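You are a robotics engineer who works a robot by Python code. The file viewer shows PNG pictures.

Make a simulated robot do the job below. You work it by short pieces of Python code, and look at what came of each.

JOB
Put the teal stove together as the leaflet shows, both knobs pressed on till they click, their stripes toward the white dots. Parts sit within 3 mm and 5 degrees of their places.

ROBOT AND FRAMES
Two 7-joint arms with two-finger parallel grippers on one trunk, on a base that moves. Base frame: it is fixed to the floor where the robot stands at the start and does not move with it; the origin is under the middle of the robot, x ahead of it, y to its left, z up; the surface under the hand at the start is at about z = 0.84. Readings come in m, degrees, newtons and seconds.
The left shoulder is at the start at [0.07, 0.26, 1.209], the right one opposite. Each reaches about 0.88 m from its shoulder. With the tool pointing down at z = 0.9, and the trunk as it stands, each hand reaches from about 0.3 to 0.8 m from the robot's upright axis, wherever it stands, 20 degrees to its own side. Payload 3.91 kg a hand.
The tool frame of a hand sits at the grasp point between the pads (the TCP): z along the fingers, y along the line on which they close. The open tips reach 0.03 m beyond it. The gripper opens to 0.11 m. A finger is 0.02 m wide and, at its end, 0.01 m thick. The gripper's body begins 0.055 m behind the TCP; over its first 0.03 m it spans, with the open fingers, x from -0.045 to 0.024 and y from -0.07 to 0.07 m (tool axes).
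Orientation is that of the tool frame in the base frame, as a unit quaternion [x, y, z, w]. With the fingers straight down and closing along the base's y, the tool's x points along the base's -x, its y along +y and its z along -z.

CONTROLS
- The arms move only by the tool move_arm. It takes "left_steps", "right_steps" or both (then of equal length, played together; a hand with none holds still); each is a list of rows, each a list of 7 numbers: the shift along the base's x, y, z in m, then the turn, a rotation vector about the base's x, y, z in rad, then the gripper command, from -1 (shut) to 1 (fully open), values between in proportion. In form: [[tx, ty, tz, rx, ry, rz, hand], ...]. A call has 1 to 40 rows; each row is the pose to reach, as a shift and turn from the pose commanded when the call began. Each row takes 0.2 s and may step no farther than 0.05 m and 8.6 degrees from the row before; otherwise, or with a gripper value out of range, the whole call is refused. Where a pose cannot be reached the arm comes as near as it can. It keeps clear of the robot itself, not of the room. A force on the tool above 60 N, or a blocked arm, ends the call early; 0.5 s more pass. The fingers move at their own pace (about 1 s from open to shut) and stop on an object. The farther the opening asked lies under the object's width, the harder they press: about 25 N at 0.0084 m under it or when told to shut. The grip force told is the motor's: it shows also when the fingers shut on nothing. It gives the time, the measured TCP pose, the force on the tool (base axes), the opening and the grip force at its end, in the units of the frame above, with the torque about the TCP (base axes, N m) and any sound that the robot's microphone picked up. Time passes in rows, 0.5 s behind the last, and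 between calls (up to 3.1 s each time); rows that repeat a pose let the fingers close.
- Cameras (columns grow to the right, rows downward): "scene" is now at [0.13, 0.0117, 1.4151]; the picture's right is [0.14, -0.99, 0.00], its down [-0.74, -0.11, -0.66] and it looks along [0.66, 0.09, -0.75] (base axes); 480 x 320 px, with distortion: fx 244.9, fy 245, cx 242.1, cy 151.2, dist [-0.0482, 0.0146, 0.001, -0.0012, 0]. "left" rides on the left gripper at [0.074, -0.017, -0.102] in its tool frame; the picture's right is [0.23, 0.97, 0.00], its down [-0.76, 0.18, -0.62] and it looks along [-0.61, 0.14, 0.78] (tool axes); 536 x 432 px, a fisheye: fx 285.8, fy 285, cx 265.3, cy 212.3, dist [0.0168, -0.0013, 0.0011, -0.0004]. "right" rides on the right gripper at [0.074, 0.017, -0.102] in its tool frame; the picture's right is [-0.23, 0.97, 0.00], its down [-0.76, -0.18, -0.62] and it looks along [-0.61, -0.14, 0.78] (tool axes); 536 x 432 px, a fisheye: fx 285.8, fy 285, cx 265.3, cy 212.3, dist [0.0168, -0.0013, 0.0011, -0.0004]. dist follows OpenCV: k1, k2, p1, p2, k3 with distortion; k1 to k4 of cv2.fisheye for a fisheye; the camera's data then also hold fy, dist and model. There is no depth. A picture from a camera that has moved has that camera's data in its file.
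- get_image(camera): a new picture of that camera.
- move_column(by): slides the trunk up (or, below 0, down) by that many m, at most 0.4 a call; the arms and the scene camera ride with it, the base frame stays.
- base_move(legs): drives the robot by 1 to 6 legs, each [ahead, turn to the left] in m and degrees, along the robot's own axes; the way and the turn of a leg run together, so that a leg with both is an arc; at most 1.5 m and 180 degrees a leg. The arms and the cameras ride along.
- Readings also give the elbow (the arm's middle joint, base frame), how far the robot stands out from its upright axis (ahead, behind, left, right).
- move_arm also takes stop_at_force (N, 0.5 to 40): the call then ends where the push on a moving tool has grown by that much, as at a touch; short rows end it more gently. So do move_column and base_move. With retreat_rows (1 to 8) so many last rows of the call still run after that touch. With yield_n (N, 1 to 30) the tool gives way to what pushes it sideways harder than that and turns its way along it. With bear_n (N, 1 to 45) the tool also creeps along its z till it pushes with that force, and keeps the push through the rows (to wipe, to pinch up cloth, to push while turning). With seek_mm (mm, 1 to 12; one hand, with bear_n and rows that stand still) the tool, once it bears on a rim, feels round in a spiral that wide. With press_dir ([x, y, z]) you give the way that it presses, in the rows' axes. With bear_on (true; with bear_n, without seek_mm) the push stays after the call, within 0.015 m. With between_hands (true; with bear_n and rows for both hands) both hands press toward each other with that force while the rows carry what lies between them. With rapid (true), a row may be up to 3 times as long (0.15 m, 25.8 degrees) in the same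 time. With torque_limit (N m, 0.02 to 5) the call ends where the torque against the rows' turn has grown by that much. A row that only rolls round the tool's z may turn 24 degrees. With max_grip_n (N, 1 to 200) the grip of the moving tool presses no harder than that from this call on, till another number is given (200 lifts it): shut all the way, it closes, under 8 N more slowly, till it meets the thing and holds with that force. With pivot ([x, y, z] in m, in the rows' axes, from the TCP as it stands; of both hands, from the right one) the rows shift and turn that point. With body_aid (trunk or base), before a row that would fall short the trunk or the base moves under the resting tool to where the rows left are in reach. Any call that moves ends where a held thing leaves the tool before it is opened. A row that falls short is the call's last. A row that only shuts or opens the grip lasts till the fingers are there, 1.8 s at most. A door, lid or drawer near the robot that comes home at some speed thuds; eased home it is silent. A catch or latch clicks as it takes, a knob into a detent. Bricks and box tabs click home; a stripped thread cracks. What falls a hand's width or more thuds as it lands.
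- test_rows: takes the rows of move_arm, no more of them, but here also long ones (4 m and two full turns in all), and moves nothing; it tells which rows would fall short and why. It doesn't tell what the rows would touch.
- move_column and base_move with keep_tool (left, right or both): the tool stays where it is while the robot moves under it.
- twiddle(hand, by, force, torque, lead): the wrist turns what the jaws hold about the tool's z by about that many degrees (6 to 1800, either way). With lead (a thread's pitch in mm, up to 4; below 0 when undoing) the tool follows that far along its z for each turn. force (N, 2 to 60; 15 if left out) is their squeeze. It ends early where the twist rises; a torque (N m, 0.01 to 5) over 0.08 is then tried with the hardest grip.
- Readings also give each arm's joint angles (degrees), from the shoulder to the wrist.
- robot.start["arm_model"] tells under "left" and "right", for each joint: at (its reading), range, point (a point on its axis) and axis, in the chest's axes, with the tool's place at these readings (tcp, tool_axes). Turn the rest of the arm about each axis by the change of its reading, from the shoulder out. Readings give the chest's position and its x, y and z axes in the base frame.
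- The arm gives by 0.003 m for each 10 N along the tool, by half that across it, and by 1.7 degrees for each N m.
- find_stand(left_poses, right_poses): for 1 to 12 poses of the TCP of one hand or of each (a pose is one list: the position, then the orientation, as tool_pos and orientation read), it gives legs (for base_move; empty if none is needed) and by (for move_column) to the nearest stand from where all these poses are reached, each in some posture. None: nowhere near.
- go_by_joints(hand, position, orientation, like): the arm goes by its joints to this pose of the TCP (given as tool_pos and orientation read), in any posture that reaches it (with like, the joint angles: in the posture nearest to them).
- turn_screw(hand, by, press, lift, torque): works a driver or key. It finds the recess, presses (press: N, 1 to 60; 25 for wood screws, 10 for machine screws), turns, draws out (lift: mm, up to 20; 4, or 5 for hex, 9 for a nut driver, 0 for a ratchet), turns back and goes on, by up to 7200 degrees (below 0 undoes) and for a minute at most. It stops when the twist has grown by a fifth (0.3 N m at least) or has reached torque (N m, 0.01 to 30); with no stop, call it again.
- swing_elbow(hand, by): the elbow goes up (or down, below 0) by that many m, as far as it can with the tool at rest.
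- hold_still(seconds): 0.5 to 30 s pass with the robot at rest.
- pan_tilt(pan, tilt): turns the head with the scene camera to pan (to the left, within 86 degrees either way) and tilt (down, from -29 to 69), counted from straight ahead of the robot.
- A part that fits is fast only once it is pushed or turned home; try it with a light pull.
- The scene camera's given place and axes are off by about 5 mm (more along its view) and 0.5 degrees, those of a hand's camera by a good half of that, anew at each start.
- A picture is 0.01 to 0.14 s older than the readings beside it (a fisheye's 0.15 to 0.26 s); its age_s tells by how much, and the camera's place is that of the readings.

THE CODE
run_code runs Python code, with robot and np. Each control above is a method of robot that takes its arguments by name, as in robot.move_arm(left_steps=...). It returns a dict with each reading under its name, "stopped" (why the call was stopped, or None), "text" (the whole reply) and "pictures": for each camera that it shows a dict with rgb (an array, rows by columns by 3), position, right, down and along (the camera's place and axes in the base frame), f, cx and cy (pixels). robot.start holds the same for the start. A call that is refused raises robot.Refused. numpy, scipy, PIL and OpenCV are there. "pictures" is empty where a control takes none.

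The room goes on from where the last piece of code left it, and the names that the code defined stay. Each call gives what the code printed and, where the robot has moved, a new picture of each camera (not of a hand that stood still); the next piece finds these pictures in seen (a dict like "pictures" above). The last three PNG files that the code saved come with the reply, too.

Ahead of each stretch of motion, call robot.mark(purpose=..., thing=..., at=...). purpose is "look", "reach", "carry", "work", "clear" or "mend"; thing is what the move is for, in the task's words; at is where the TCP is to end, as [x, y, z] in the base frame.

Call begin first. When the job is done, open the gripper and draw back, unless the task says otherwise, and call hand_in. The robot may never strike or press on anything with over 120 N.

Request:
begin()

```text
The code runs in /workdir/runs/start0.
t: 0.0
left_tool_pos: [0.4388, 0.4313, 1.1463]
left_orientation: [0.001, 1.0, 0.0, 0.0]
left_ft_force: [0.2, 0.1, 0.3]
left_torque: [0.0, 0.01, -0.03]
left_gripper_width: 0.11
left_gripper_force: 0.1
left_joint angles: [-23.4, 135.9, 26.3, 112.3, -67.0, 35.6, 140.0]
left_elbow: [0.2064, 0.5126, 1.455]
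right_tool_pos: [0.4557, -0.0333, 1.2102]
right_orientation: [0.0, 1.0, 0.001, 0.001]
right_ft_force: [-0.5, 0.3, 0.1]
right_torque: [0.0, -0.01, -0.01]
right_gripper_width: 0.1101
right_gripper_force: 0.1
right_joint angles: [144.4, 2.2, -118.2, 98.0, -55.9, 50.4, -172.5]
right_elbow: [0.3039, -0.2477, 1.5098]
trunk travel left (down, up): [-0.719, 0.221]
robot x, y, heading: [0.002, -0.0006, -0.1]
stands out: [0.503, 0.284, 0.598, 0.33]
chest position: [0.0003, 0.0003, 1.2092]
chest axes: [[1.0, 0.0, -0.0001], [0.0, 1.0, -0.0002], [0.0001, 0.0002, 1.0]]
head pan, tilt: [8.1, 48.6]
at 0 s; pictures: scene, right, left
```

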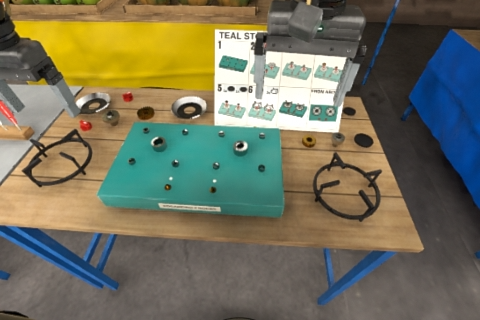

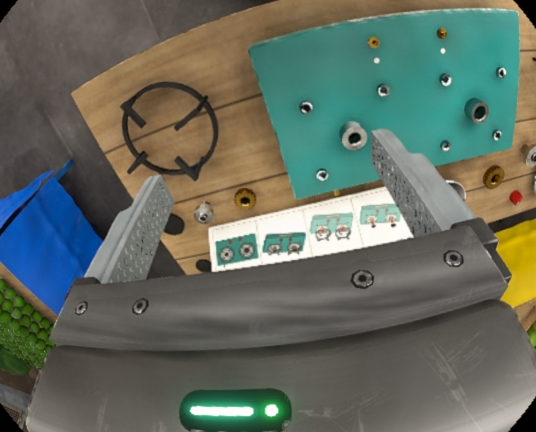

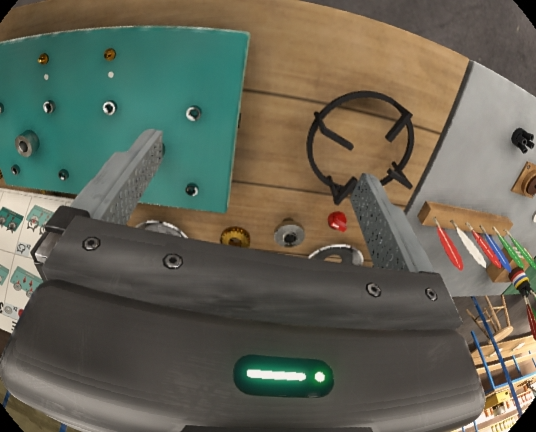

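```python
from PIL import Image
import cv2
print(robot.start.keys())
P=robot.start['pictures']
for k,v in P.items():
    print(k,{a:b for a,b in v.items() if a!='rgb'})
print(robot.start['arm_model'])
def save(img,name,s=1,box=None):
    im=Image.fromarray(np.asarray(img).astype(np.uint8))
    if box: im=im.crop(box)
    im=im.resize((int(im.width*s),int(im.height*s)),Image.LANCZOS)
    im.save(name)
save(P['scene']['rgb'],'a.png',3)
save(P['scene']['rgb'],'b.png',7,(205,20,365,140))
save(P['right']['rgb'],'c.png',5,(190,170,440,290))
```

```text
dict_keys(['stopped', 'text', 't', 'left_tool_pos', 'left_orientation', 'left_ft_force', 'left_torque', 'left_gripper_width', 'left_gripper_force', 'left_joint angles', 'left_elbow', 'right_tool_pos', 'right_orientation', 'right_ft_force', 'right_torque', 'right_gripper_width', 'right_gripper_force', 'right_joint angles', 'right_elbow', 'trunk travel left (down, up)', 'robot x, y, heading', 'stands out', 'chest position', 'chest axes', 'head pan, tilt', 'pictures', 'arm_model'])
scene {'position': array([0.13  , 0.0117, 1.4151]), 'right': array([ 1.413e-01, -9.900e-01,  2.000e-04]), 'down': array([-0.7422, -0.106 , -0.6617]), 'along': array([ 0.6551,  0.0934, -0.7497]), 'f': 244.9, 'cx': 242.1, 'cy': 151.2, 'fy': 245.0, 'dist': array([-0.0482,  0.0146,  0.001 , -0.0012,  0.    ]), 'model': 'radial', 'age_s': 0.039}
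right {'position': array([ 0.3831, -0.0174,  1.3108]), 'right': array([2.268e-01, 9.740e-01, 6.000e-04]), 'down': array([ 0.7608, -0.1776,  0.6242]), 'along': array([ 0.6081, -0.141 , -0.7812]), 'f': 285.8, 'cx': 265.3, 'cy': 212.3, 'fy': 285.0, 'dist': array([ 0.0168, -0.0013,  0.0011, -0.0004]), 'model': 'fisheye', 'age_s': 0.194}
left {'position': array([0.3661, 0.4128, 1.25  ]), 'right': array([-2.259e-01,  9.741e-01,  5.000e-04]), 'down': array([0.7618, 0.1763, 0.6234]), 'along': array([ 0.6071,  0.1412, -0.782 ]), 'f': 285.8, 'cx': 265.3, 'cy': 212.3, 'fy': 285.0, 'dist': array([ 0.0168, -0.0013,  0.0011, -0.0004]), 'model': 'fisheye', 'age_s': 0.176}
{'left': {'at': [-23.41, 135.9, 26.27, 112.28, -66.98, 35.57, 139.97], 'range': [[-66.0, 170.0], [-23.0, 147.0], [-147.0, 147.0], [2.0, 144.0], [-84.0, 84.0], [-115.0, 115.0], [-172.0, 172.0]], 'point': [[0.0698, 0.1876, 0.0001], [0.0698, 0.2599, 0.0001], [0.1022, 0.3389, 0.075], [0.2071, 0.5134, 0.2473], [0.4043, 0.4001, 0.1915], [0.4388, 0.4292, 0.1285], [0.4388, 0.4292, 0.0735]], 'axis': [[0.0, -1.0, -0.0002], [0.9177, 0.0001, -0.3972], [-0.2853, -0.6958, -0.6592], [0.1582, 0.6441, -0.7484], [-0.6224, -0.5234, -0.582], [-0.6436, 0.7654, 0.0], [-0.0003, -0.0003, 1.0]], 'slides': [False, False, False, False, False, False, False], 'tcp': [0.4389, 0.4292, -0.0615], 'tool_axes': [[-1.0, -0.0005, -0.0003], [-0.0005, 1.0, 0.0003], [0.0003, 0.0003, -1.0]]}, 'right': {'at': [144.4, 2.23, -118.18, 97.98, -55.91, 50.37, -172.46], 'range': [[-66.0, 170.0], [-23.0, 147.0], [-147.0, 147.0], [2.0, 144.0], [-84.0, 84.0], [-115.0, 115.0], [-172.0, 172.0]], 'point': [[0.0698, -0.188, 0.0], [0.0698, -0.2604, 0.0], [0.1358, -0.2648, 0.0923], [0.3024, -0.2479, 0.2998], [0.3961, -0.0416, 0.2408], [0.4554, -0.0337, 0.1914], [0.4554, -0.0337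, 0.1364]], 'axis': [[0.0, -1.0, -0.0002], [0.8132, 0.0001, -0.582], [0.5816, -0.0391, 0.8125], [-0.7061, 0.4718, 0.5281], [0.632, 0.0835, 0.7704], [-0.1313, 0.9913, 0.0002], [0.0003, 0.0003, -1.0]], 'slides': [False, False, False, False, False, False, False], 'tcp': [0.4554, -0.0336, 0.0014], 'tool_axes': [[-1.0, 0.0, -0.0003], [0.0, 1.0, 0.0003], [0.0003, 0.0003, -1.0]]}}
at 0 s; pictures: a.png, b.png, c.png
```

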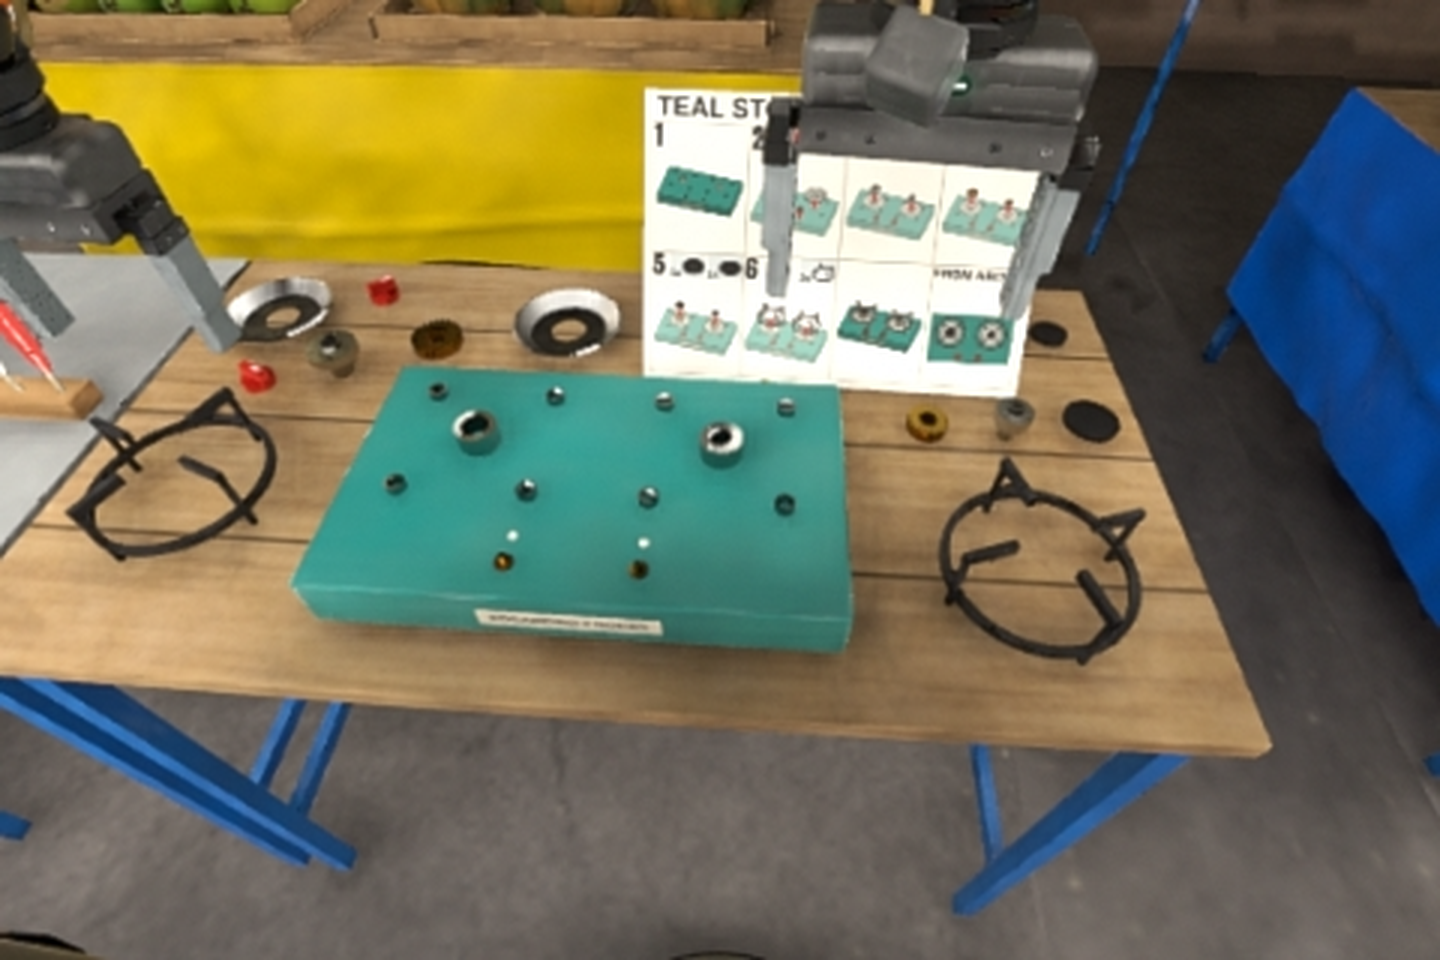

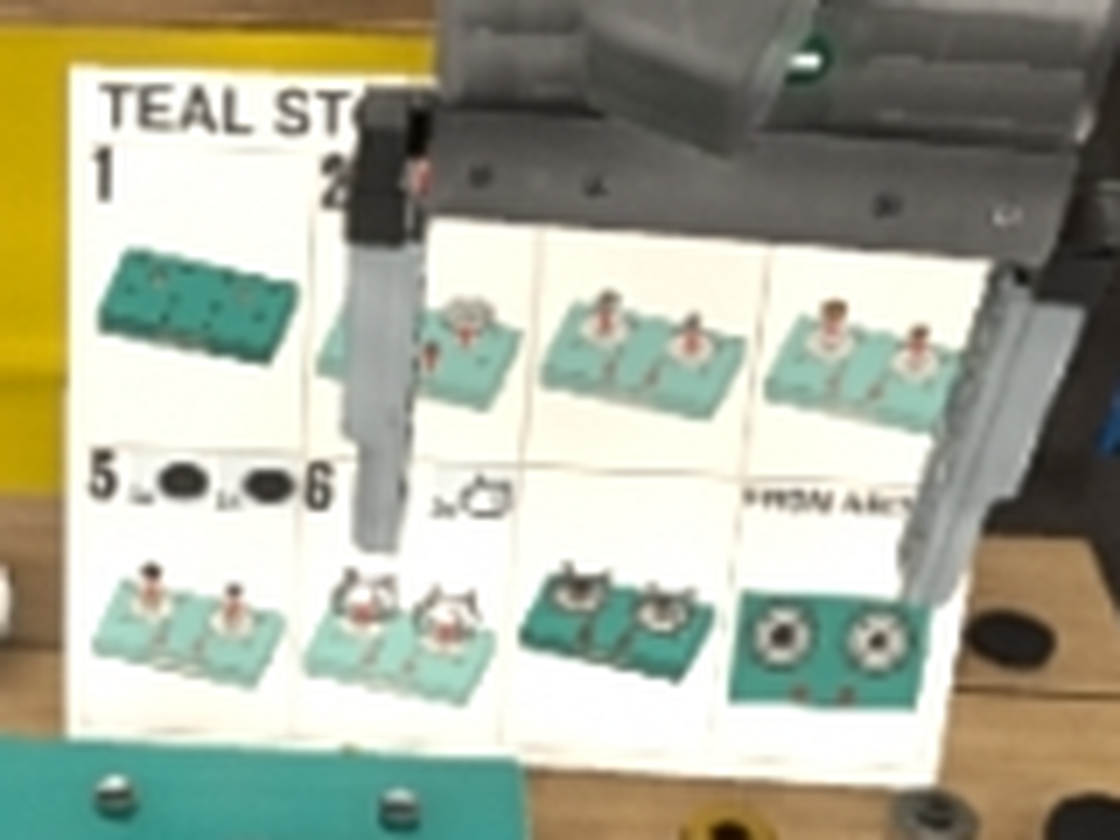

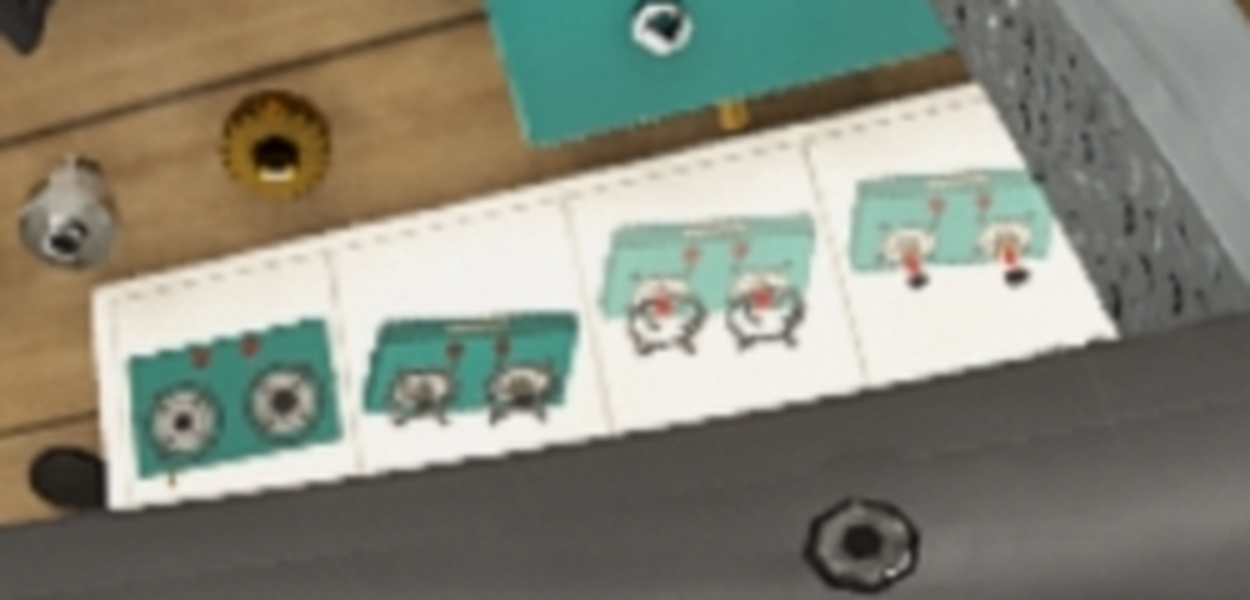

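```python
from scipy.spatial.transform import Rotation as Rot
from scipy.optimize import least_squares
from PIL import ImageDraw
np.set_printoptions(precision=4,suppress=True,linewidth=160)
def Kof(c): return np.array([[c['f'],0,c['cx']],[0,c['fy'],c['cy']],[0,0,1.]])
def Rof(c): return np.stack([c['right'],c['down'],c['along']],1)
def rays(c,uv):
    uv=np.asarray(uv,float).reshape(-1,1,2)
    if c['model']=='fisheye': n=cv2.fisheye.undistortPoints(uv,Kof(c),np.asarray(c['dist'],float))
    else: n=cv2.undistortPoints(uv,Kof(c),np.asarray(c['dist'],float))
    n=n.reshape(-1,2); d=np.c_[n,np.ones(len(n))]@Rof(c).T
    return d/np.linalg.norm(d,axis=1,keepdims=True)
def proj(c,X):
    X=np.asarray(X,float).reshape(-1,3); p=(X-c['position'])@Rof(c)
    k=c['dist']
    if c['model']=='fisheye':
        r=np.hypot(p[:,0],p[:,1])+1e-12; th=np.arctan2(r,p[:,2]); td=th*(1+k[0]*th**2+k[1]*th**4+k[2]*th**6+k[3]*th**8)
        x=p[:,0]/r*td;y=p[:,1]/r*td
    else:
        a=p[:,0]/p[:,2];b=p[:,1]/p[:,2];r2=a*a+b*b;f=1+k[0]*r2+k[1]*r2**2+k[4]*r2**3
        x=a*f+2*k[2]*a*b+k[3]*(r2+2*a*a);y=b*f+k[2]*(r2+2*b*b)+2*k[3]*a*b
    return np.c_[c['f']*x+c['cx'],c['fy']*y+c['cy']]
def onz(c,uv,z):
    d=rays(c,uv);t=(z-c['position'][2])/d[:,2]
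    return np.squeeze(c['position']+d*t[:,None])
def tri(obs):
    A=np.zeros((3,3));b=np.zeros(3)
    for c,uv in obs:
        d=rays(c,uv)[0];M=np.eye(3)-np.outer(d,d);A+=M;b+=M@c['position']
    X=np.linalg.solve(A,b)
    return X,[np.round(proj(c,X)[0]-uv,1) for c,uv in obs]
def ortho(c,cx,cy,z,hx,hy=None,res=0.0005,name=None,grid=0.01):
    # up = +x, left = +y
    hy=hy or hx
    xs=np.arange(cx+hx,cx-hx,-res);ys=np.arange(cy+hy,cy-hy,-res)
    Xg,Yg=np.meshgrid(xs,ys,indexing='ij')
    uv=proj(c,np.c_[Xg.ravel(),Yg.ravel(),np.full(Xg.size,z)]).astype(np.float32)
    im=cv2.remap(np.asarray(c['rgb']).astype(np.uint8),uv[:,0].reshape(Xg.shape),uv[:,1].reshape(Xg.shape),cv2.INTER_CUBIC)
    I=Image.fromarray(im)
    if grid:
        D=ImageDraw.Draw(I)
        for x in np.arange(np.ceil((cx-hx)/grid),np.floor((cx+hx)/grid)+1)*grid:
            r=(cx+hx-x)/res; D.line([(0,r),(8,r)],fill=(255,0,255)); D.text((10,r-5),'%.3f'%x,fill=(255,0,255))
        for y in np.arange(np.ceil((cy-hy)/grid),np.floor((cy+hy)/grid)+1)*grid:
            r=(cy+hy-y)/res; D.line([(r,0),(r,8)],fill=(255,0,255)); D.text((r-12,10),'%.3f'%y,fill=(255,0,255))
    if name: I.save(name)
    return I
S0,L0,R0=P['scene'],P['left'],P['right']
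pts={'dotL':[(S0,(170.7,178.5)),(R0,(442.5,50.5)),(L0,(110.5,75))],
'dotR':[(S0,(214.2,180.5)),(R0,(376.5,60.5)),(L0,(45.5,77))],
'cornerFL':[(S0,(97.5,193.5)),(L0,(249,32))],
'cornerBL':[(S0,(134,122.3)),(L0,(227,212))],
'cornerFR':[(S0,(284,205)),(R0,(249,48))],
'cornerBR':[(S0,(279,128)),(R0,(296,199))],
'tableFR':[(S0,(423,248)),(R0,(72,93))],
'leafBR':[(S0,(338.5,132)),(R0,(208.5,228))],
'crownR':[(S0,(309,140.5)),(R0,(245,199.5))],
'knob1':[(S0,(85.5,125)),(L0,(337.5,221.5))],
}
for k,v in pts.items(): print(k,*tri(v))
ortho(S0,0.56,0.18,0.84,0.3,0.6,res=0.0008,name='a.png',grid=0.05)
save(L0['rgb'],'b.png',2.5);save(R0['rgb'],'c.png',2.5)
```

```text
dotL [0.457  0.2364 0.9097] [array([ 1.3, -0.3]), array([1.5, 0.1]), array([ 1. , -1.3])]
dotR [0.4656 0.1266 0.9095] [array([1.2, 0.2]), array([2., 0.]), array([ 0.4, -0.4])]
cornerFL [0.3849 0.3987 0.9137] [array([-0.2,  0.1]), array([-0.3,  0.3])]
cornerBL [0.6354 0.4171 0.9178] [array([ 0. , -0.2]), array([ 0.2, -0.5])]
cornerFR [ 0.417  -0.0454  0.9168] [array([0.6, 0.1]), array([ 1.1, -0.2])]
cornerBR [ 0.6793 -0.0266  0.9095] [array([1.5, 0.3]), array([ 2.6, -0.2])]
tableFR [ 0.3881 -0.3825  0.8469] [array([ 0.6, -0.2]), array([ 0.5, -0.4])]
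leafBR [ 0.7504 -0.2257  0.8554] [array([ 1. , -0.4]), array([ 1.2, -0.8])]
crownR [ 0.6975 -0.1277  0.8533] [array([ 1.3, -0.1]), array([ 1.9, -0.7])]
knob1 [0.6468 0.6093 0.8745] [array([ 0.3, -0.5]), array([ 0.5, -1.1])]
at 0 s; pictures: a.png, b.png, c.png
```

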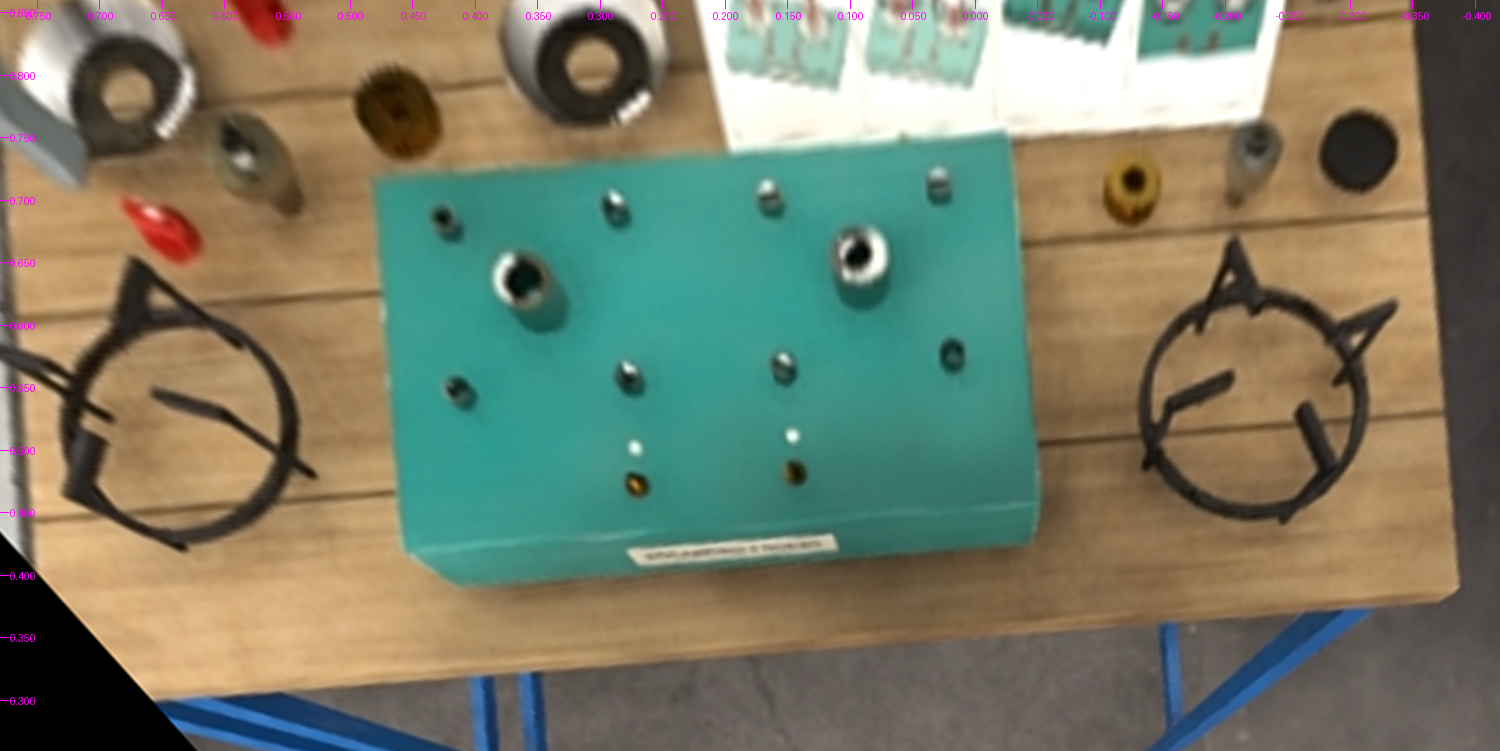

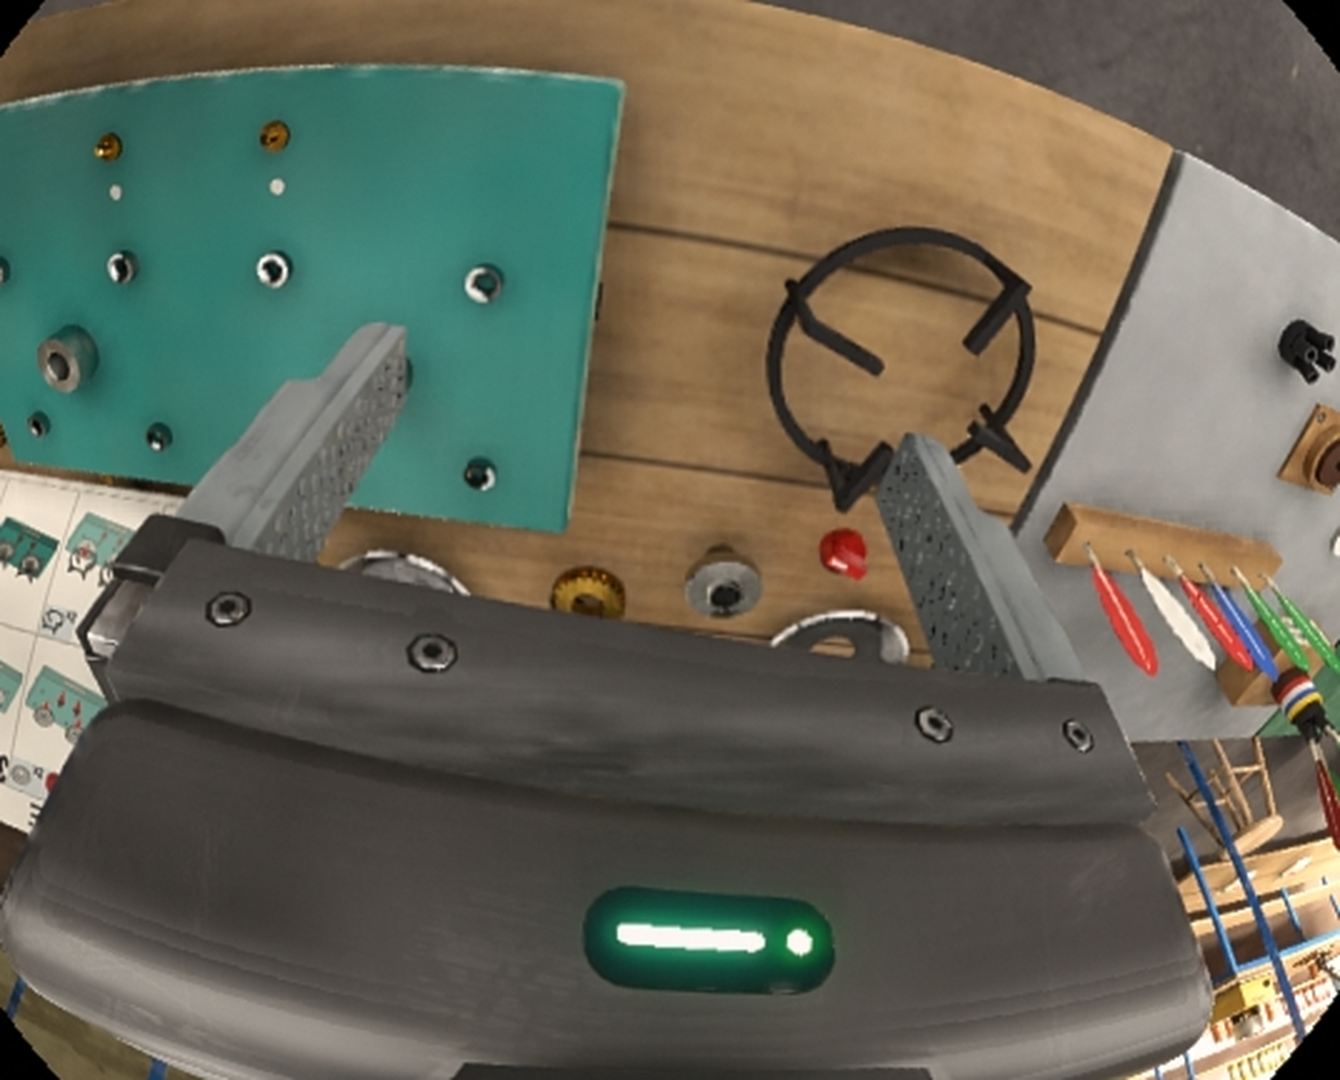

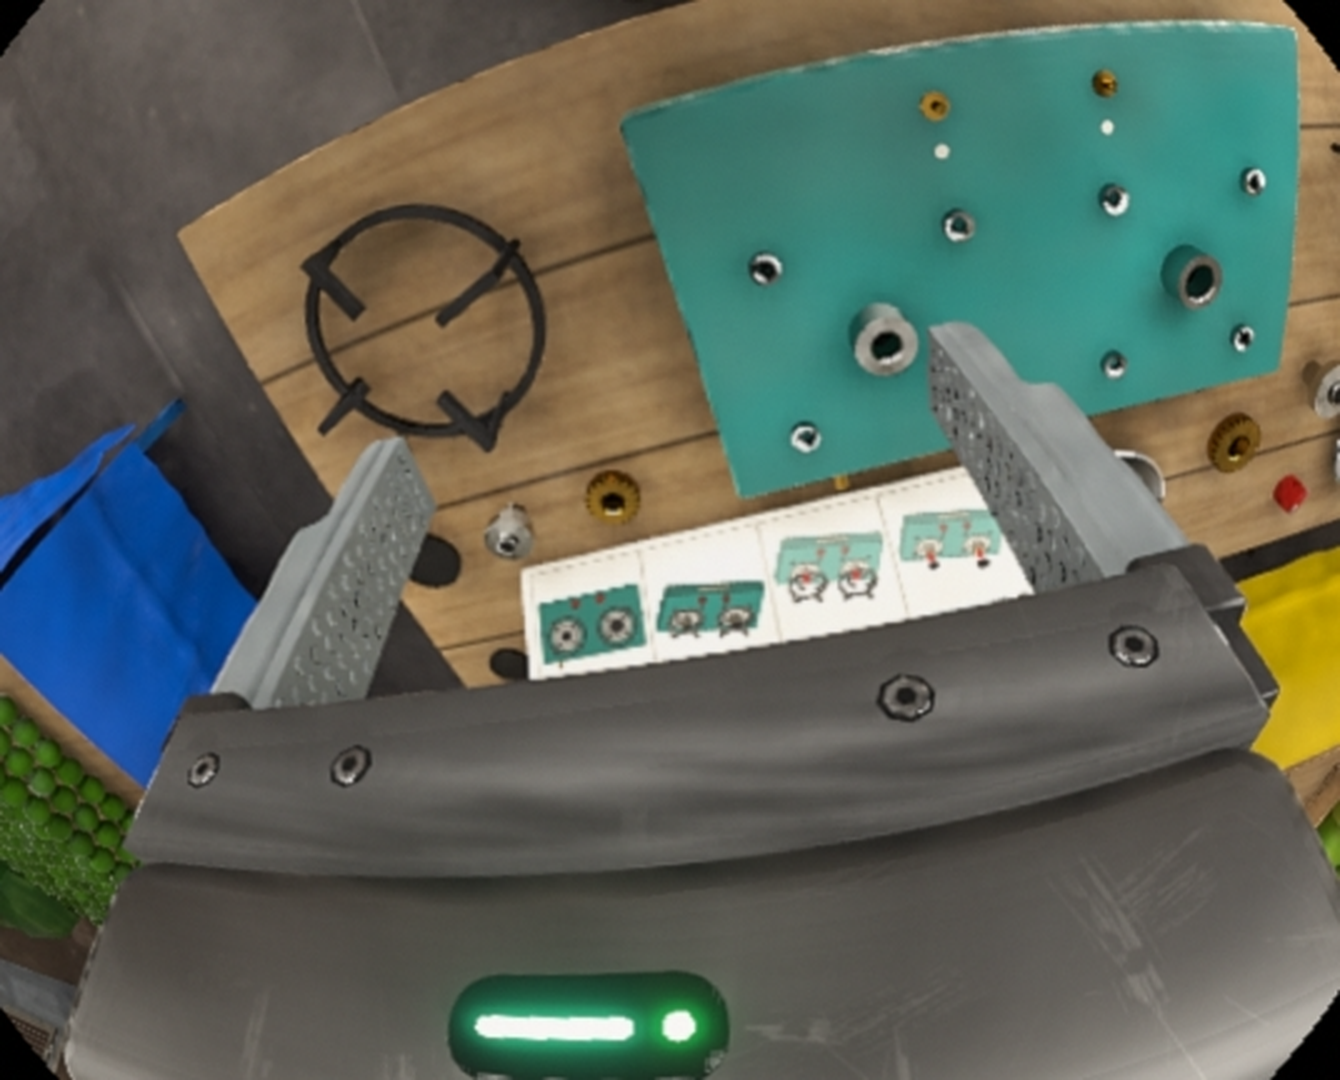

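```python
def Rdown(yaw=0,pitch=0,roll=0):
    # yaw about base z; pitch>0 leans the fingers forward (away from the camera side)
    return Rot.from_euler('z',yaw,degrees=True)*Rot.from_euler('y',-pitch,degrees=True)*Rot.from_euler('x',roll,degrees=True)*Rot.from_quat([0,1,0,0])
def pose(p,yaw=0,pitch=0): return list(map(float,p))+list(map(float,Rdown(yaw,pitch).as_quat()))
for n,uv,z in [('trayA',(189.5,110),.845),('trayB',(93.5,106),.845),('knob1',(86,126),.85),('knob2',(128,98),.85),('bodyL',(114,124),.845),('crownL',(145.5,113),.855),('capL',(363.5,140),.85),('capS',(349,111),.85),('bodyS',(336,145),.845)]:
    print(n,onz(S0,uv,z))
LP=[pose((0.80,0.30,0.87)),pose((0.78,0.67,0.87)),pose((0.66,0.63,0.87)),pose((0.84,0.56,0.87)),pose((0.43,0.235,0.95)),pose((0.437,0.125,0.95)),pose((0.56,0.315,0.95)),pose((0.58,0.08,0.95)),pose((0.51,0.62,0.9))]
RP=[pose((0.70,-0.21,0.88)),pose((0.88,-0.28,0.87)),pose((0.735,-0.305,0.87)),pose((0.56,0.315,0.99)),pose((0.58,0.08,0.95)),pose((0.53,-0.22,0.9))]
print(robot.find_stand(left_poses=LP))
print(robot.find_stand(right_poses=RP))
print(robot.find_stand(left_poses=LP[:6],right_poses=RP))
```

```text
trayA [0.8001 0.3017 0.845 ]
trayB [0.7749 0.6712 0.845 ]
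knob1 [0.6629 0.6312 0.85  ]
knob2 [0.833  0.5568 0.85  ]
bodyL [0.6906 0.5427 0.845 ]
crownL [0.7508 0.4484 0.855 ]
capL [ 0.728 -0.302  0.85 ]
capS [ 0.8729 -0.2766  0.85  ]
bodyS [ 0.6971 -0.2114  0.845 ]
{'stopped': None, 'text': 'legs: [[0.0, 53.1], [0.375, 0.0], [0.0, -83.1]]\nby: 0.2', 'legs': [[0.0, 53.1], [0.375, 0.0], [0.0, -83.1]], 'by': 0.2, 'pictures': {}}
{'stopped': None, 'text': 'legs: [[0.0, 14.0], [0.3092, 0.0], [0.0, 16.0]]\nby: 0.2', 'legs': [[0.0, 14.0], [0.3092, 0.0], [0.0, 16.0]], 'by': 0.2, 'pictures': {}}
{'stopped': None, 'text': 'legs: None\nby: None', 'legs': None, 'by': None, 'pictures': {}}
at 0 s; pictures: scene
```

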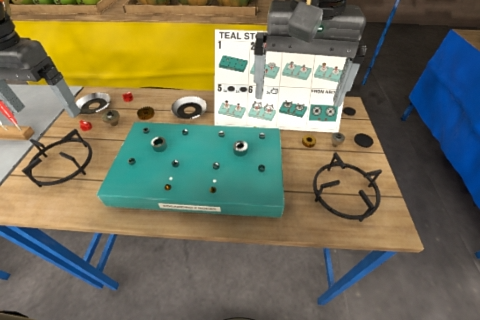

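```python
AM=robot.start['arm_model']
def fk(h,q,full=False):
    m=AM[h];R=np.eye(3);t=np.zeros(3);pts=[];axs=[]
    for i in range(7):
        a=np.array(m['axis'][i]);a=a/np.linalg.norm(a);p=np.array(m['point'][i])
        pts.append(R@p+t);axs.append(R@a)
        Ri=Rot.from_rotvec(a*np.radians(q[i]-m['at'][i])).as_matrix()
        t=R@(p-Ri@p)+t;R=R@Ri
    P_=R@np.array(m['tcp'])+t;Rt=R@np.array(m['tool_axes']).T
    return (P_,Rt,np.array(pts),np.array(axs)) if full else (P_,Rt)
def ik(h,p,R,q0,margin=3,it=60):
    lo=np.array(AM[h]['range'])[:,0]+margin;hi=np.array(AM[h]['range'])[:,1]-margin
    q=np.clip(np.array(q0,float),lo,hi)
    for k in range(it):
        P_,Rt,pts,axs=fk(h,q,True)
        e=np.r_[p-P_,0.3*Rot.from_matrix(R@Rt.T).as_rotvec()]
        if np.linalg.norm(e)<3e-4: break
        J=np.r_[np.cross(axs,P_-pts).T,0.3*axs.T]
        free=np.ones(7,bool)
        for _ in range(3):
            Jf=J*free
            dq=np.degrees(Jf.T@np.linalg.solve(Jf@Jf.T+1e-3*np.eye(6),e))
            bad=((q<=lo)&(dq<0))|((q>=hi)&(dq>0))
            if not bad.any(): break
            free&=~bad
        dq*=min(1,20/(abs(dq).max()+1e-9))
        q=np.clip(q+dq,lo,hi)
    return q,np.linalg.norm(e)
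def tochest(p,R,stand):
    x,y,hd,z=stand;C=Rot.from_euler('z',hd,degrees=True).as_matrix()
    return C.T@(np.array(p)-[x,y,z]),C.T@R
for h in ('left','right'):
    P_,Rt,pts,axs=fk(h,AM[h]['at'],True);print(h,np.linalg.norm(np.diff(pts,axis=0),axis=1))
TL={'trayA':(0.80,0.30,0.87),'trayB':(0.775,0.67,0.87),'knob1':(0.66,0.63,0.87),'knob2':(0.835,0.56,0.87),'spL':(0.43,0.235,0.95),'spR':(0.437,0.125,0.95),'bL':(0.56,0.315,0.95),'bR':(0.58,0.08,0.95),'grL':(0.51,0.62,0.9)}
TR={'bodyS':(0.70,-0.21,0.89),'capS':(0.875,-0.277,0.87),'capL':(0.73,-0.302,0.87),'bL':(0.56,0.315,0.99),'bR':(0.58,0.08,0.95),'grR':(0.53,-0.22,0.9)}
import time
t0=time.time()
for stand in [(0.18,0.19,4,1.209),(0.18,0.19,4,1.1)]:
  print(stand)
  for h,T in (('left',TL),('right',TR)):
    for n,p in T.items():
        ok=[]
        for yaw in (-90,-60,-30,0,30,60,90):
            q,e=ik(h,*tochest(p,Rdown(yaw).as_matrix(),stand),AM[h]['at'])
            ok.append(int(e*1000))
        print(h,n,ok)
print(time.time()-t0)
```

```text
left [0.0723 0.1136 0.2667 0.2342 0.0775 0.055 ]
right [0.0724 0.1136 0.2666 0.2341 0.0776 0.055 ]
(0.18, 0.19, 4, 1.209)
left trayA [240, 241, 240, 242, 255, 337, 422]
left trayB [69, 69, 69, 69, 69, 143, 233]
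left knob1 [9, 9, 9, 9, 21, 135, 224]
left knob2 [129, 129, 129, 129, 130, 203, 283]
left spL [194, 194, 197, 211, 263, 323, 482]
left spR [272, 317, 273, 289, 337, 397, 553]
left bL [117, 117, 129, 129, 206, 308, 390]
left bR [308, 309, 309, 311, 368, 417, 551]
left grL [0, 0, 0, 0, 24, 110, 184]
right bodyS [0, 0, 60, 147, 205, 284, 340]
right capS [4, 45, 161, 263, 336, 413, 462]
right capL [0, 21, 123, 207, 262, 368, 406]
right bL [0, 0, 0, 0, 12, 153, 193]
right bR [0, 0, 0, 0, 45, 126, 209]
right grR [0, 0, 21, 95, 165, 243, 305]
(0.18, 0.19, 4, 1.1)
left trayA [191, 191, 191, 191, 215, 296, 379]
left trayB [24, 24, 23, 23, 23, 58, 144]
left knob1 [0, 0, 0, 0, 0, 83, 163]
left knob2 [88, 88, 88, 88, 88, 134, 216]
left spL [170, 177, 176, 221, 295, 402, 473]
left spR [255, 274, 261, 288, 352, 455, 542]
left bL [91, 91, 94, 119, 198, 313, 395]
left bR [288, 290, 282, 296, 370, 451, 531]
left grL [0, 0, 0, 0, 36, 122, 211]
right bodyS [0, 0, 57, 146, 217, 291, 360]
right capS [6, 55, 155, 264, 342, 406, 466]
right capL [0, 25, 121, 206, 266, 365, 415]
right bL [0, 0, 0, 0, 0, 107, 153]
right bR [0, 0, 0, 0, 59, 172, 303]
right grR [0, 0, 12, 112, 207, 281, 368]
2.649336099624634
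at 0 s; pictures: none, as the robot has not moved
```

```python
def rodr(a,th):
    K=np.array([[0,-a[2],a[1]],[a[2],0,-a[0]],[-a[1],a[0],0]]);return np.eye(3)+np.sin(th)*K+(1-np.cos(th))*K@K
AX={h:np.array(AM[h]['axis'])/np.linalg.norm(AM[h]['axis'],axis=1,keepdims=True) for h in AM}
PT={h:np.array(AM[h]['point']) for h in AM}
def fk(h,q,full=False):
    m=AM[h];R=np.eye(3);t=np.zeros(3);pts=[];axs=[]
    for i in range(7):
        a=AX[h][i];p=PT[h][i]
        pts.append(R@p+t);axs.append(R@a)
        Ri=rodr(a,np.radians(q[i]-m['at'][i]))
        t=R@(p-Ri@p)+t;R=R@Ri
    P_=R@np.array(m['tcp'])+t;Rt=R@np.array(m['tool_axes']).T
    return (P_,Rt,np.array(pts),np.array(axs)) if full else (P_,Rt)
rng=np.random.default_rng(0)
def iks(h,p,R,n=12):
    rg=np.array(AM[h]['range']);out=[]
    for i in range(n):
        q,e=ik(h,p,R,rng.uniform(rg[:,0],rg[:,1])*0.8)
        out.append((e,q))
    out.sort(key=lambda a:a[0]);return out
for h in AM: print(h,*fk(h,[0]*7,True),sep='\n')
stand=(0.18,0.19,4,1.209)
for h,T in (('left',TL),('right',TR)):
    for n,p in T.items():
        o=iks(h,*tochest(p,Rdown(0).as_matrix(),stand))
        print(h,n,[(int(e*1000),q.round().astype(int).tolist()) for e,q in o[:3]])
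```

```text
left
[ 0.07   0.26  -0.878]
[[-1.      0.0001  0.0001]
 [ 0.0001  1.      0.0003]
 [-0.0001  0.0003 -1.    ]]
[[ 0.0698  0.1876  0.0001]
 [ 0.0698  0.2599  0.0001]
 [ 0.0698  0.26   -0.1135]
 [ 0.1009  0.26   -0.3784]
 [ 0.0699  0.26   -0.6105]
 [ 0.0699  0.26   -0.688 ]
 [ 0.0699  0.26   -0.743 ]]
[[ 0.     -1.     -0.0002]
 [ 1.      0.      0.0001]
 [-0.0002 -0.0002  1.    ]
 [-0.0001 -1.     -0.0002]
 [ 1.     -0.0001  0.0002]
 [-0.0001 -1.     -0.0003]
 [-0.0001 -0.0003  1.    ]]
right
[ 0.0698 -0.2601 -0.8781]
[[-1.      0.      0.0001]
 [ 0.      1.      0.0001]
 [-0.0001  0.0001 -1.    ]]
[[ 0.0698 -0.188   0.    ]
 [ 0.0698 -0.2604 -0.    ]
 [ 0.0699 -0.2603 -0.1136]
 [ 0.1009 -0.2602 -0.3784]
 [ 0.0699 -0.2602 -0.6105]
 [ 0.0698 -0.2602 -0.6881]
 [ 0.0698 -0.2602 -0.7431]]
[[ 0.     -1.     -0.0002]
 [-1.     -0.     -0.0002]
 [ 0.0001  0.0002 -1.    ]
 [ 0.     -1.     -0.0001]
 [-1.      0.      0.    ]
 [ 0.0001 -1.     -0.0001]
 [ 0.0001  0.0001 -1.    ]]
left trayA [(0, [86, -3, -101, 45, -79, 5, 135]), (9, [59, -16, 16, 36, -81, -112, 82]), (9, [58, -17, -35, 36, 81, -112, -51])]
left trayB [(0, [93, 34, -121, 55, -66, 19, 111]), (0, [96, 2, 128, 59, 59, 24, -160]), (8, [44, 12, 13, 67, 0, -112, -22])]
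left knob1 [(0, [88, 52, -102, 95, -77, -3, 129]), (0, [83, 52, -94, 94, -81, -5, 127]), (0, [83, 52, -94, 94, -81, -5, 127])]
left knob2 [(0, [52, 6, -9, 55, 34, -109, -36]), (0, [87, 14, -113, 30, -75, 19, 105]), (0, [85, 12, -104, 21, -80, 12, 96])]
left spL [(0, [121, -16, -116, 140, -45, -4, -127]), (137, [59, 4, -130, 141, 81, -112, 61]), (137, [59, 4, -130, 141, 81, -112, 61])]
left spR [(148, [5, -9, -62, 122, 0, -112, 58]), (148, [5, -9, -62, 122, 0, -112, 58]), (151, [-9, -20, -43, 122, -31, -112, 62])]
left bL [(81, [93, 20, -96, 112, -81, 7, 169]), (81, [93, 20, -96, 112, -81, 7, 169]), (119, [-63, 144, 64, 140, -56, 4, -169])]
left bR [(4, [97, -20, -96, 86, -81, 7, -168]), (4, [97, -20, -96, 86, -81, 7, -168]), (69, [94, -20, -97, 70, -81, 12, 169])]
left grL [(0, [92, -15, 103, 131, 79, -7, 150]), (0, [118, 61, -141, 131, -62, -7, 148]), (0, [91, -15, 102, 131, 81, -7, 150])]
right bodyS [(0, [88, 57, -98, 98, -80, -2, 134]), (0, [89, 57, -100, 98, -80, -2, 134]), (0, [-58, 144, 12, 104, -30, 13, 151])]
right capS [(0, [57, 21, 19, 40, -30, -100, 6]), (0, [63, 17, 5, 29, 47, -95, -61]), (0, [75, 17, 18, 5, 55, -74, -71])]
right capL [(0, [85, 3, 98, 76, 81, -2, -165]), (1, [110, 16, 144, 87, 31, 22, 169]), (49, [30, 17, 27, 83, 0, -112, -27])]
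right bL [(0, [114, -16, -107, 99, -63, 19, -150]), (0, [125, -20, -120, 101, -43, 24, -143]), (0, [125, -20, -120, 101, -43, 24, -143])]
right bR [(93, [92, 29, -95, 113, -81, 7, 169]), (93, [92, 29, -95, 113, -81, 7, 169]), (93, [92, 29, -95, 113, -81, 7, 169])]
right grR [(0, [-44, 130, 1, 135, -35, -10, 151]), (0, [-49, 116, 19, 135, -55, -9, 152]), (0, [93, 76, -105, 136, -81, -8, 152])]
at 0 s; pictures: none, as the robot has not moved
```

```python
st=robot.start
def simrows(h,stand,poses,cur=None):
    cur=cur or st
    p0=np.array(cur[h+'_tool_pos']);R0_=Rot.from_quat(cur[h+'_orientation'])
    cp=np.array(cur['chest position']);C=np.array(cur['chest axes']).T
    rows=[]
    for p,R in poses:
        pc,Rc=tochest(p,R.as_matrix(),stand)
        pw=cp+C@pc;Rw=Rot.from_matrix(C@Rc)
        rows.append([*map(float,pw-p0),*map(float,(Rw*R0_.inv()).as_rotvec()),1.0])
    return robot.test_rows(**{h+'_steps':rows})
t0=time.time()
stand=(0.18,0.19,4,1.209)
seq=[((0.7,0.5,1.05),-45)]+[(TL[n],-90) for n in ['trayA','bR','trayB','bL','knob1','spL','knob2','spR','grL']]
r=simrows('left',stand,[(p,Rdown(y)) for p,y in seq]);print({k:v for k,v in r.items() if k!='text'});print(r['text'],time.time()-t0)
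```

```text
Traceback (most recent call last):
  File "code6", line 16, in <module>
    r=simrows('left',stand,[(p,Rdown(y)) for p,y in seq]);print({k:v for k,v in r.items() if k!='text'});print(r['text'],time.time()-t0)
  File "code6", line 12, in simrows
    return robot.test_rows(**{h+'_steps':rows})
           ~~~~~~~~~~~~~~~^^^^^^^^^^^^^^^^^^^^^
Refused: row 10 goes too far
at 0 s; pictures: scene
```

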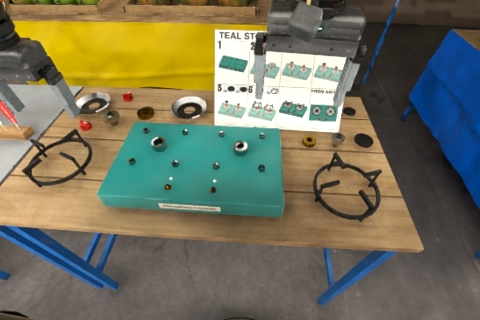

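```python
t0=time.time()
for stand in [(0.18,0.19,4,1.209),(0.18,0.19,4,1.1)]:
  for names in (['trayA','bR','trayB','bL'],['knob1','spL','knob2','spR','grL']):
    seq=[((0.7,0.5,1.05),-45)]+[(TL[n],-90) for n in names]
    r=simrows('left',stand,[(p,Rdown(y)) for p,y in seq]);print(stand,names,r['text'],time.time()-t0,sep='\n')
  for names in (['bodyS','bR','capL','bL','capS','grR'],):
    seq=[((0.65,0.0,1.1),-45)]+[(TR[n],-90) for n in names]
    r=simrows('right',stand,[(p,Rdown(y)) for p,y in seq]);print(stand,names,r['text'],time.time()-t0,sep='\n')
print(r.keys())
```

```text
(0.18, 0.19, 4, 1.209)
['trayA', 'bR', 'trayB', 'bL']
left hand would fall short: row 2, 3, 4, 5 (row 2: joint 1, 2, 5 at its end (1 is at the shoulder); short by 0.284 m and 45.0 degrees; another posture of the arm reaches the last pose; with body_aid the robot looks for a place from which the rows are in reach)
0.5614292621612549
(0.18, 0.19, 4, 1.209)
['knob1', 'spL', 'knob2', 'spR', 'grL']
left hand would fall short: row 3, 4, 5, 6 (row 3: joint 1, 2 at its end (1 is at the shoulder); short by 0.303 m and 0.0 degrees; another posture of the arm reaches the last pose; with body_aid the robot looks for a place from which the rows are in reach)
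1.3011360168457031
(0.18, 0.19, 4, 1.209)
['bodyS', 'bR', 'capL', 'bL', 'capS', 'grR']
right hand would fall short: row 6 (row 6: joint 3 at its end (1 is at the shoulder); short by 0.006 m and 0.0 degrees; another posture of the arm reaches the last pose; with body_aid the robot looks for a place from which the rows are in reach)
2.6790215969085693
(0.18, 0.19, 4, 1.1)
['trayA', 'bR', 'trayB', 'bL']
left hand would fall short: row 1, 2, 3, 4, 5 (row 1: joint 2, 5 at its end (1 is at the shoulder); short by 0.03 m and 7.0 degrees; another posture of the arm reaches the last pose; with body_aid the robot looks for a place from which the rows are in reach)
3.3240957260131836
(0.18, 0.19, 4, 1.1)
['knob1', 'spL', 'knob2', 'spR', 'grL']
left hand would fall short: row 1, 3, 4, 5, 6 (row 1: joint 2, 5 at its end (1 is at the shoulder); short by 0.03 m and 7.0 degrees; another posture of the arm reaches the last pose; with body_aid the robot looks for a place from which the rows are in reach)
4.13397216796875
(0.18, 0.19, 4, 1.1)
['bodyS', 'bR', 'capL', 'bL', 'capS', 'grR']
right hand would fall short: row 6 (row 6: joint 3, 7 at its end (1 is at the shoulder); short by 0.01 m and 0.0 degrees; another posture of the arm reaches the last pose; with body_aid the robot looks for a place from which the rows are in reach)
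5.213506698608398
dict_keys(['stopped', 'text', 'right hand would fall short', 'pictures'])
at 0 s; pictures: scene
```

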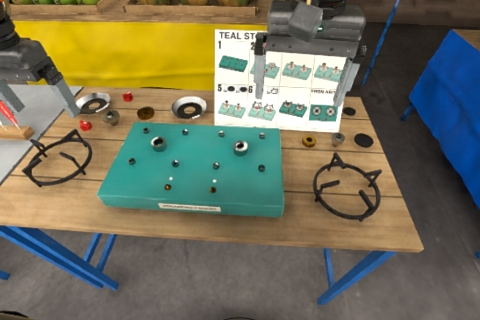

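```python
# reach map of the left arm, tool down, elbow-up family (sampled)
def Rx(a): c,s=np.cos(a),np.sin(a);o=np.ones_like(a);z=0*a;return np.stack([np.stack([o,z,z],-1),np.stack([z,c,-s],-1),np.stack([z,s,c],-1)],-2)
def Ry(a): c,s=np.cos(a),np.sin(a);o=np.ones_like(a);z=0*a;return np.stack([np.stack([c,z,s],-1),np.stack([z,o,z],-1),np.stack([-s,z,c],-1)],-2)
def Rz(a): c,s=np.cos(a),np.sin(a);o=np.ones_like(a);z=0*a;return np.stack([np.stack([c,-s,z],-1),np.stack([s,c,z],-1),np.stack([z,z,o],-1)],-2)
N=1500000
Q=np.radians(rng.uniform([20,-20,-144,10],[167,90,0,141],(N,4)))
R3=Ry(-Q[:,0])@Rx(Q[:,1])@Rz(Q[:,2]);R4=R3@Ry(-Q[:,3])
E=np.array([.07,.26,0])+R3@np.array([.031,0,-.3784]);W5=E+R4@np.array([-.031,0,-.2321])
u=R4[:,2,:] # up in the forearm frame
q5=np.arctan2(-u[:,1],u[:,2]);q5=(q5+np.pi/2)%np.pi-np.pi/2
R5=R4@Rx(q5);u5=R5[:,2,:];q6=-np.arctan2(u5[:,0],u5[:,2])
T=W5+R5@np.array([0,0,-.0775])+[0,0,-.19]
ok=(abs(q5)<np.radians(80))&(abs(q6)<np.radians(110))
for zrel in (-0.36,-0.26,-0.16,-0.06):
    m=ok&(abs(T[:,2]-zrel)<0.01)
    H,_,_=np.histogram2d(T[m,0],T[m,1],[np.arange(0.15,0.85,0.025),np.arange(-0.3,0.7,0.025)])
    print('z rel',zrel,' y from 0.7 (left) to -0.3')
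    for i in range(H.shape[0]-1,-1,-1): print('%.3f'%(0.15+i*.025),''.join('#' if v>3 else ('+' if v>0 else '.') for v in H[i][::-1]))
del Q,R3,R4,R5,E,W5,u,u5
```

```text
z rel -0.36  y from 0.7 (left) to -0.3
0.800 .......................................
0.775 .......................................
0.750 .......................................
0.725 ...............+.++..+.................
0.700 ............+.+##++++++#++.............
0.675 .........+#############+##+............
0.650 ......+####################+...........
0.625 ....+#######################+..........
0.600 ..+#########################+..........
0.575 .+###########################..........
0.550 ##############################.........
0.525 ###############################........
0.500 ###############################+.......
0.475 ###############################+.......
0.450 ################################.......
0.425 ###############################+.......
0.400 ################################.......
0.375 ################################.......
0.350 ###############################+.......
0.325 ###############################........
0.300 ##############################++.......
0.275 .....########.......+#########.........
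0.250 ......+####+.........+#######+.........
0.225 .......+##.............+###+...........
0.200 ........+...............##+............
0.175 .......................................
0.150 .......................................
z rel -0.26  y from 0.7 (left) to -0.3
0.800 .......................................
0.775 .......................................
0.750 ................+.+....................
0.725 ..........++.++######+++...............
0.700 ........++#+##############.............
0.675 .......##+################++...........
0.650 .....+####################+............
0.625 ...+###########+############...........
0.600 .++##########################..........
0.575 ++############################.........
0.550 ##############################+........
0.525 ###############################........
0.500 ################################.......
0.475 ################################.......
0.450 ################################.......
0.425 ################################.......
0.400 ####+##########################+.......
0.375 +.#++##+#######################+.......
0.350 .....+#########################+.......
0.325 ......+######......+###########+.......
0.300 ........+#+...........#########+.......
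0.275 .......................+######+........
0.250 ........................+#####.........
0.225 ..........................##+..........
0.200 ..........................+#+..........
0.175 .......................................
0.150 .......................................
z rel -0.16  y from 0.7 (left) to -0.3
0.800 .......................................
0.775 .......................................
0.750 .............++.++++...................
0.725 .........++..#####++##+#+..............
0.700 ......++++++..+....+++++++.............
0.675 ....+++++..++###+####+#................
0.650 ..+++++.+#################.............
0.625 .+#+.++##+##################...........
0.600 +++.++#+#####################..........
0.575 #...#++#+########+###########..........
0.550 ...+++########################+........
0.525 ..++++#+##+######+###+#########........
0.500 .+#.++##+#######################.......
0.475 ..+..+++#######################+.......
0.450 .....++#########################.......
0.425 ......+#+######################+.......
0.400 .......+#########################......
0.375 ........+######################++......
0.350 ........+#######++#############+#......
0.325 .........+++........+###########+......
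0.300 ......................+#########.......
0.275 ........................########.......
0.250 .........................######+.......
0.225 ..........................#####........
0.200 ..........................+###+........
0.175 ...........................##+.........
0.150 ...........................++..........
z rel -0.06  y from 0.7 (left) to -0.3
0.800 .......................................
0.775 .......................................
0.750 .......................................
0.725 ...........++++.+..+.++................
0.700 .......+.++..............+.............
0.675 .....#+................................
0.650 ...+..........+++.+.#.+................
0.625 .+...........+#+++##+###+#.............
0.600 ++........++#########++#####...........
0.575 ..........++#+##++#######+###..........
0.550 ........+.+++#################.........
0.525 ........++++#++#+#############+........
0.500 .......+..+####################+.......
0.475 ........+++####################+.......
0.450 ........+#+#####################.......
0.425 .........++#####################+......
0.400 ..........++####################+......
0.375 ..........++#####################......
0.350 ..........+#+####################......
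0.325 ..........+######################......
0.300 ...........+.......++############......
0.275 ......................###########......
0.250 .......................##########......
0.225 ........................+########......
0.200 .........................########......
0.175 ..........................######+......
0.150 ..........................######+......
at 0 s; pictures: none, as the robot has not moved
```

```python
robot.mark(purpose='look',thing='room to the left of the table',at=list(st['left_tool_pos']))
r=robot.pan_tilt(pan=55,tilt=40);print(r['text']);print(r['pictures'].keys())
g=robot.get_image(camera='scene');print(g.keys())
S1=g['pictures']['scene'];save(S1['rgb'],'a.png',3)
```

```text
t: 1.6
left_tool_pos: [0.4388, 0.4313, 1.1463]
left_orientation: [0.001, 1.0, 0.0, 0.0]
left_ft_force: [0.5, 0.0, -0.9]
left_torque: [0.04, 0.0, -0.03]
left_gripper_width: 0.11
left_gripper_force: 0.1
left_joint angles: [-23.4, 135.9, 26.3, 112.3, -67.0, 35.6, 140.0]
left_elbow: [0.2064, 0.5126, 1.455]
right_tool_pos: [0.4557, -0.0333, 1.2102]
right_orientation: [0.0, 1.0, 0.001, 0.001]
right_ft_force: [-0.2, -0.7, -0.2]
right_torque: [0.05, 0.0, -0.03]
right_gripper_width: 0.1101
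right_gripper_force: 0.0
right_joint angles: [144.4, 2.2, -118.2, 98.0, -55.9, 50.4, -172.5]
right_elbow: [0.3039, -0.2477, 1.5098]
trunk travel left (down, up): [-0.719, 0.221]
robot x, y, heading: [0.002, -0.0006, -0.1]
stands out: [0.503, 0.284, 0.598, 0.33]
chest position: [0.0003, 0.0003, 1.2092]
chest axes: [[1.0, 0.0, -0.0002], [0.0, 1.0, -0.0002], [0.0002, 0.0002, 1.0]]
head pan, tilt: [54.9, 40.0]
dict_keys([])
dict_keys(['stopped', 'text', 'taken', 'pictures'])
at 2 s; pictures: scene, a.png
```

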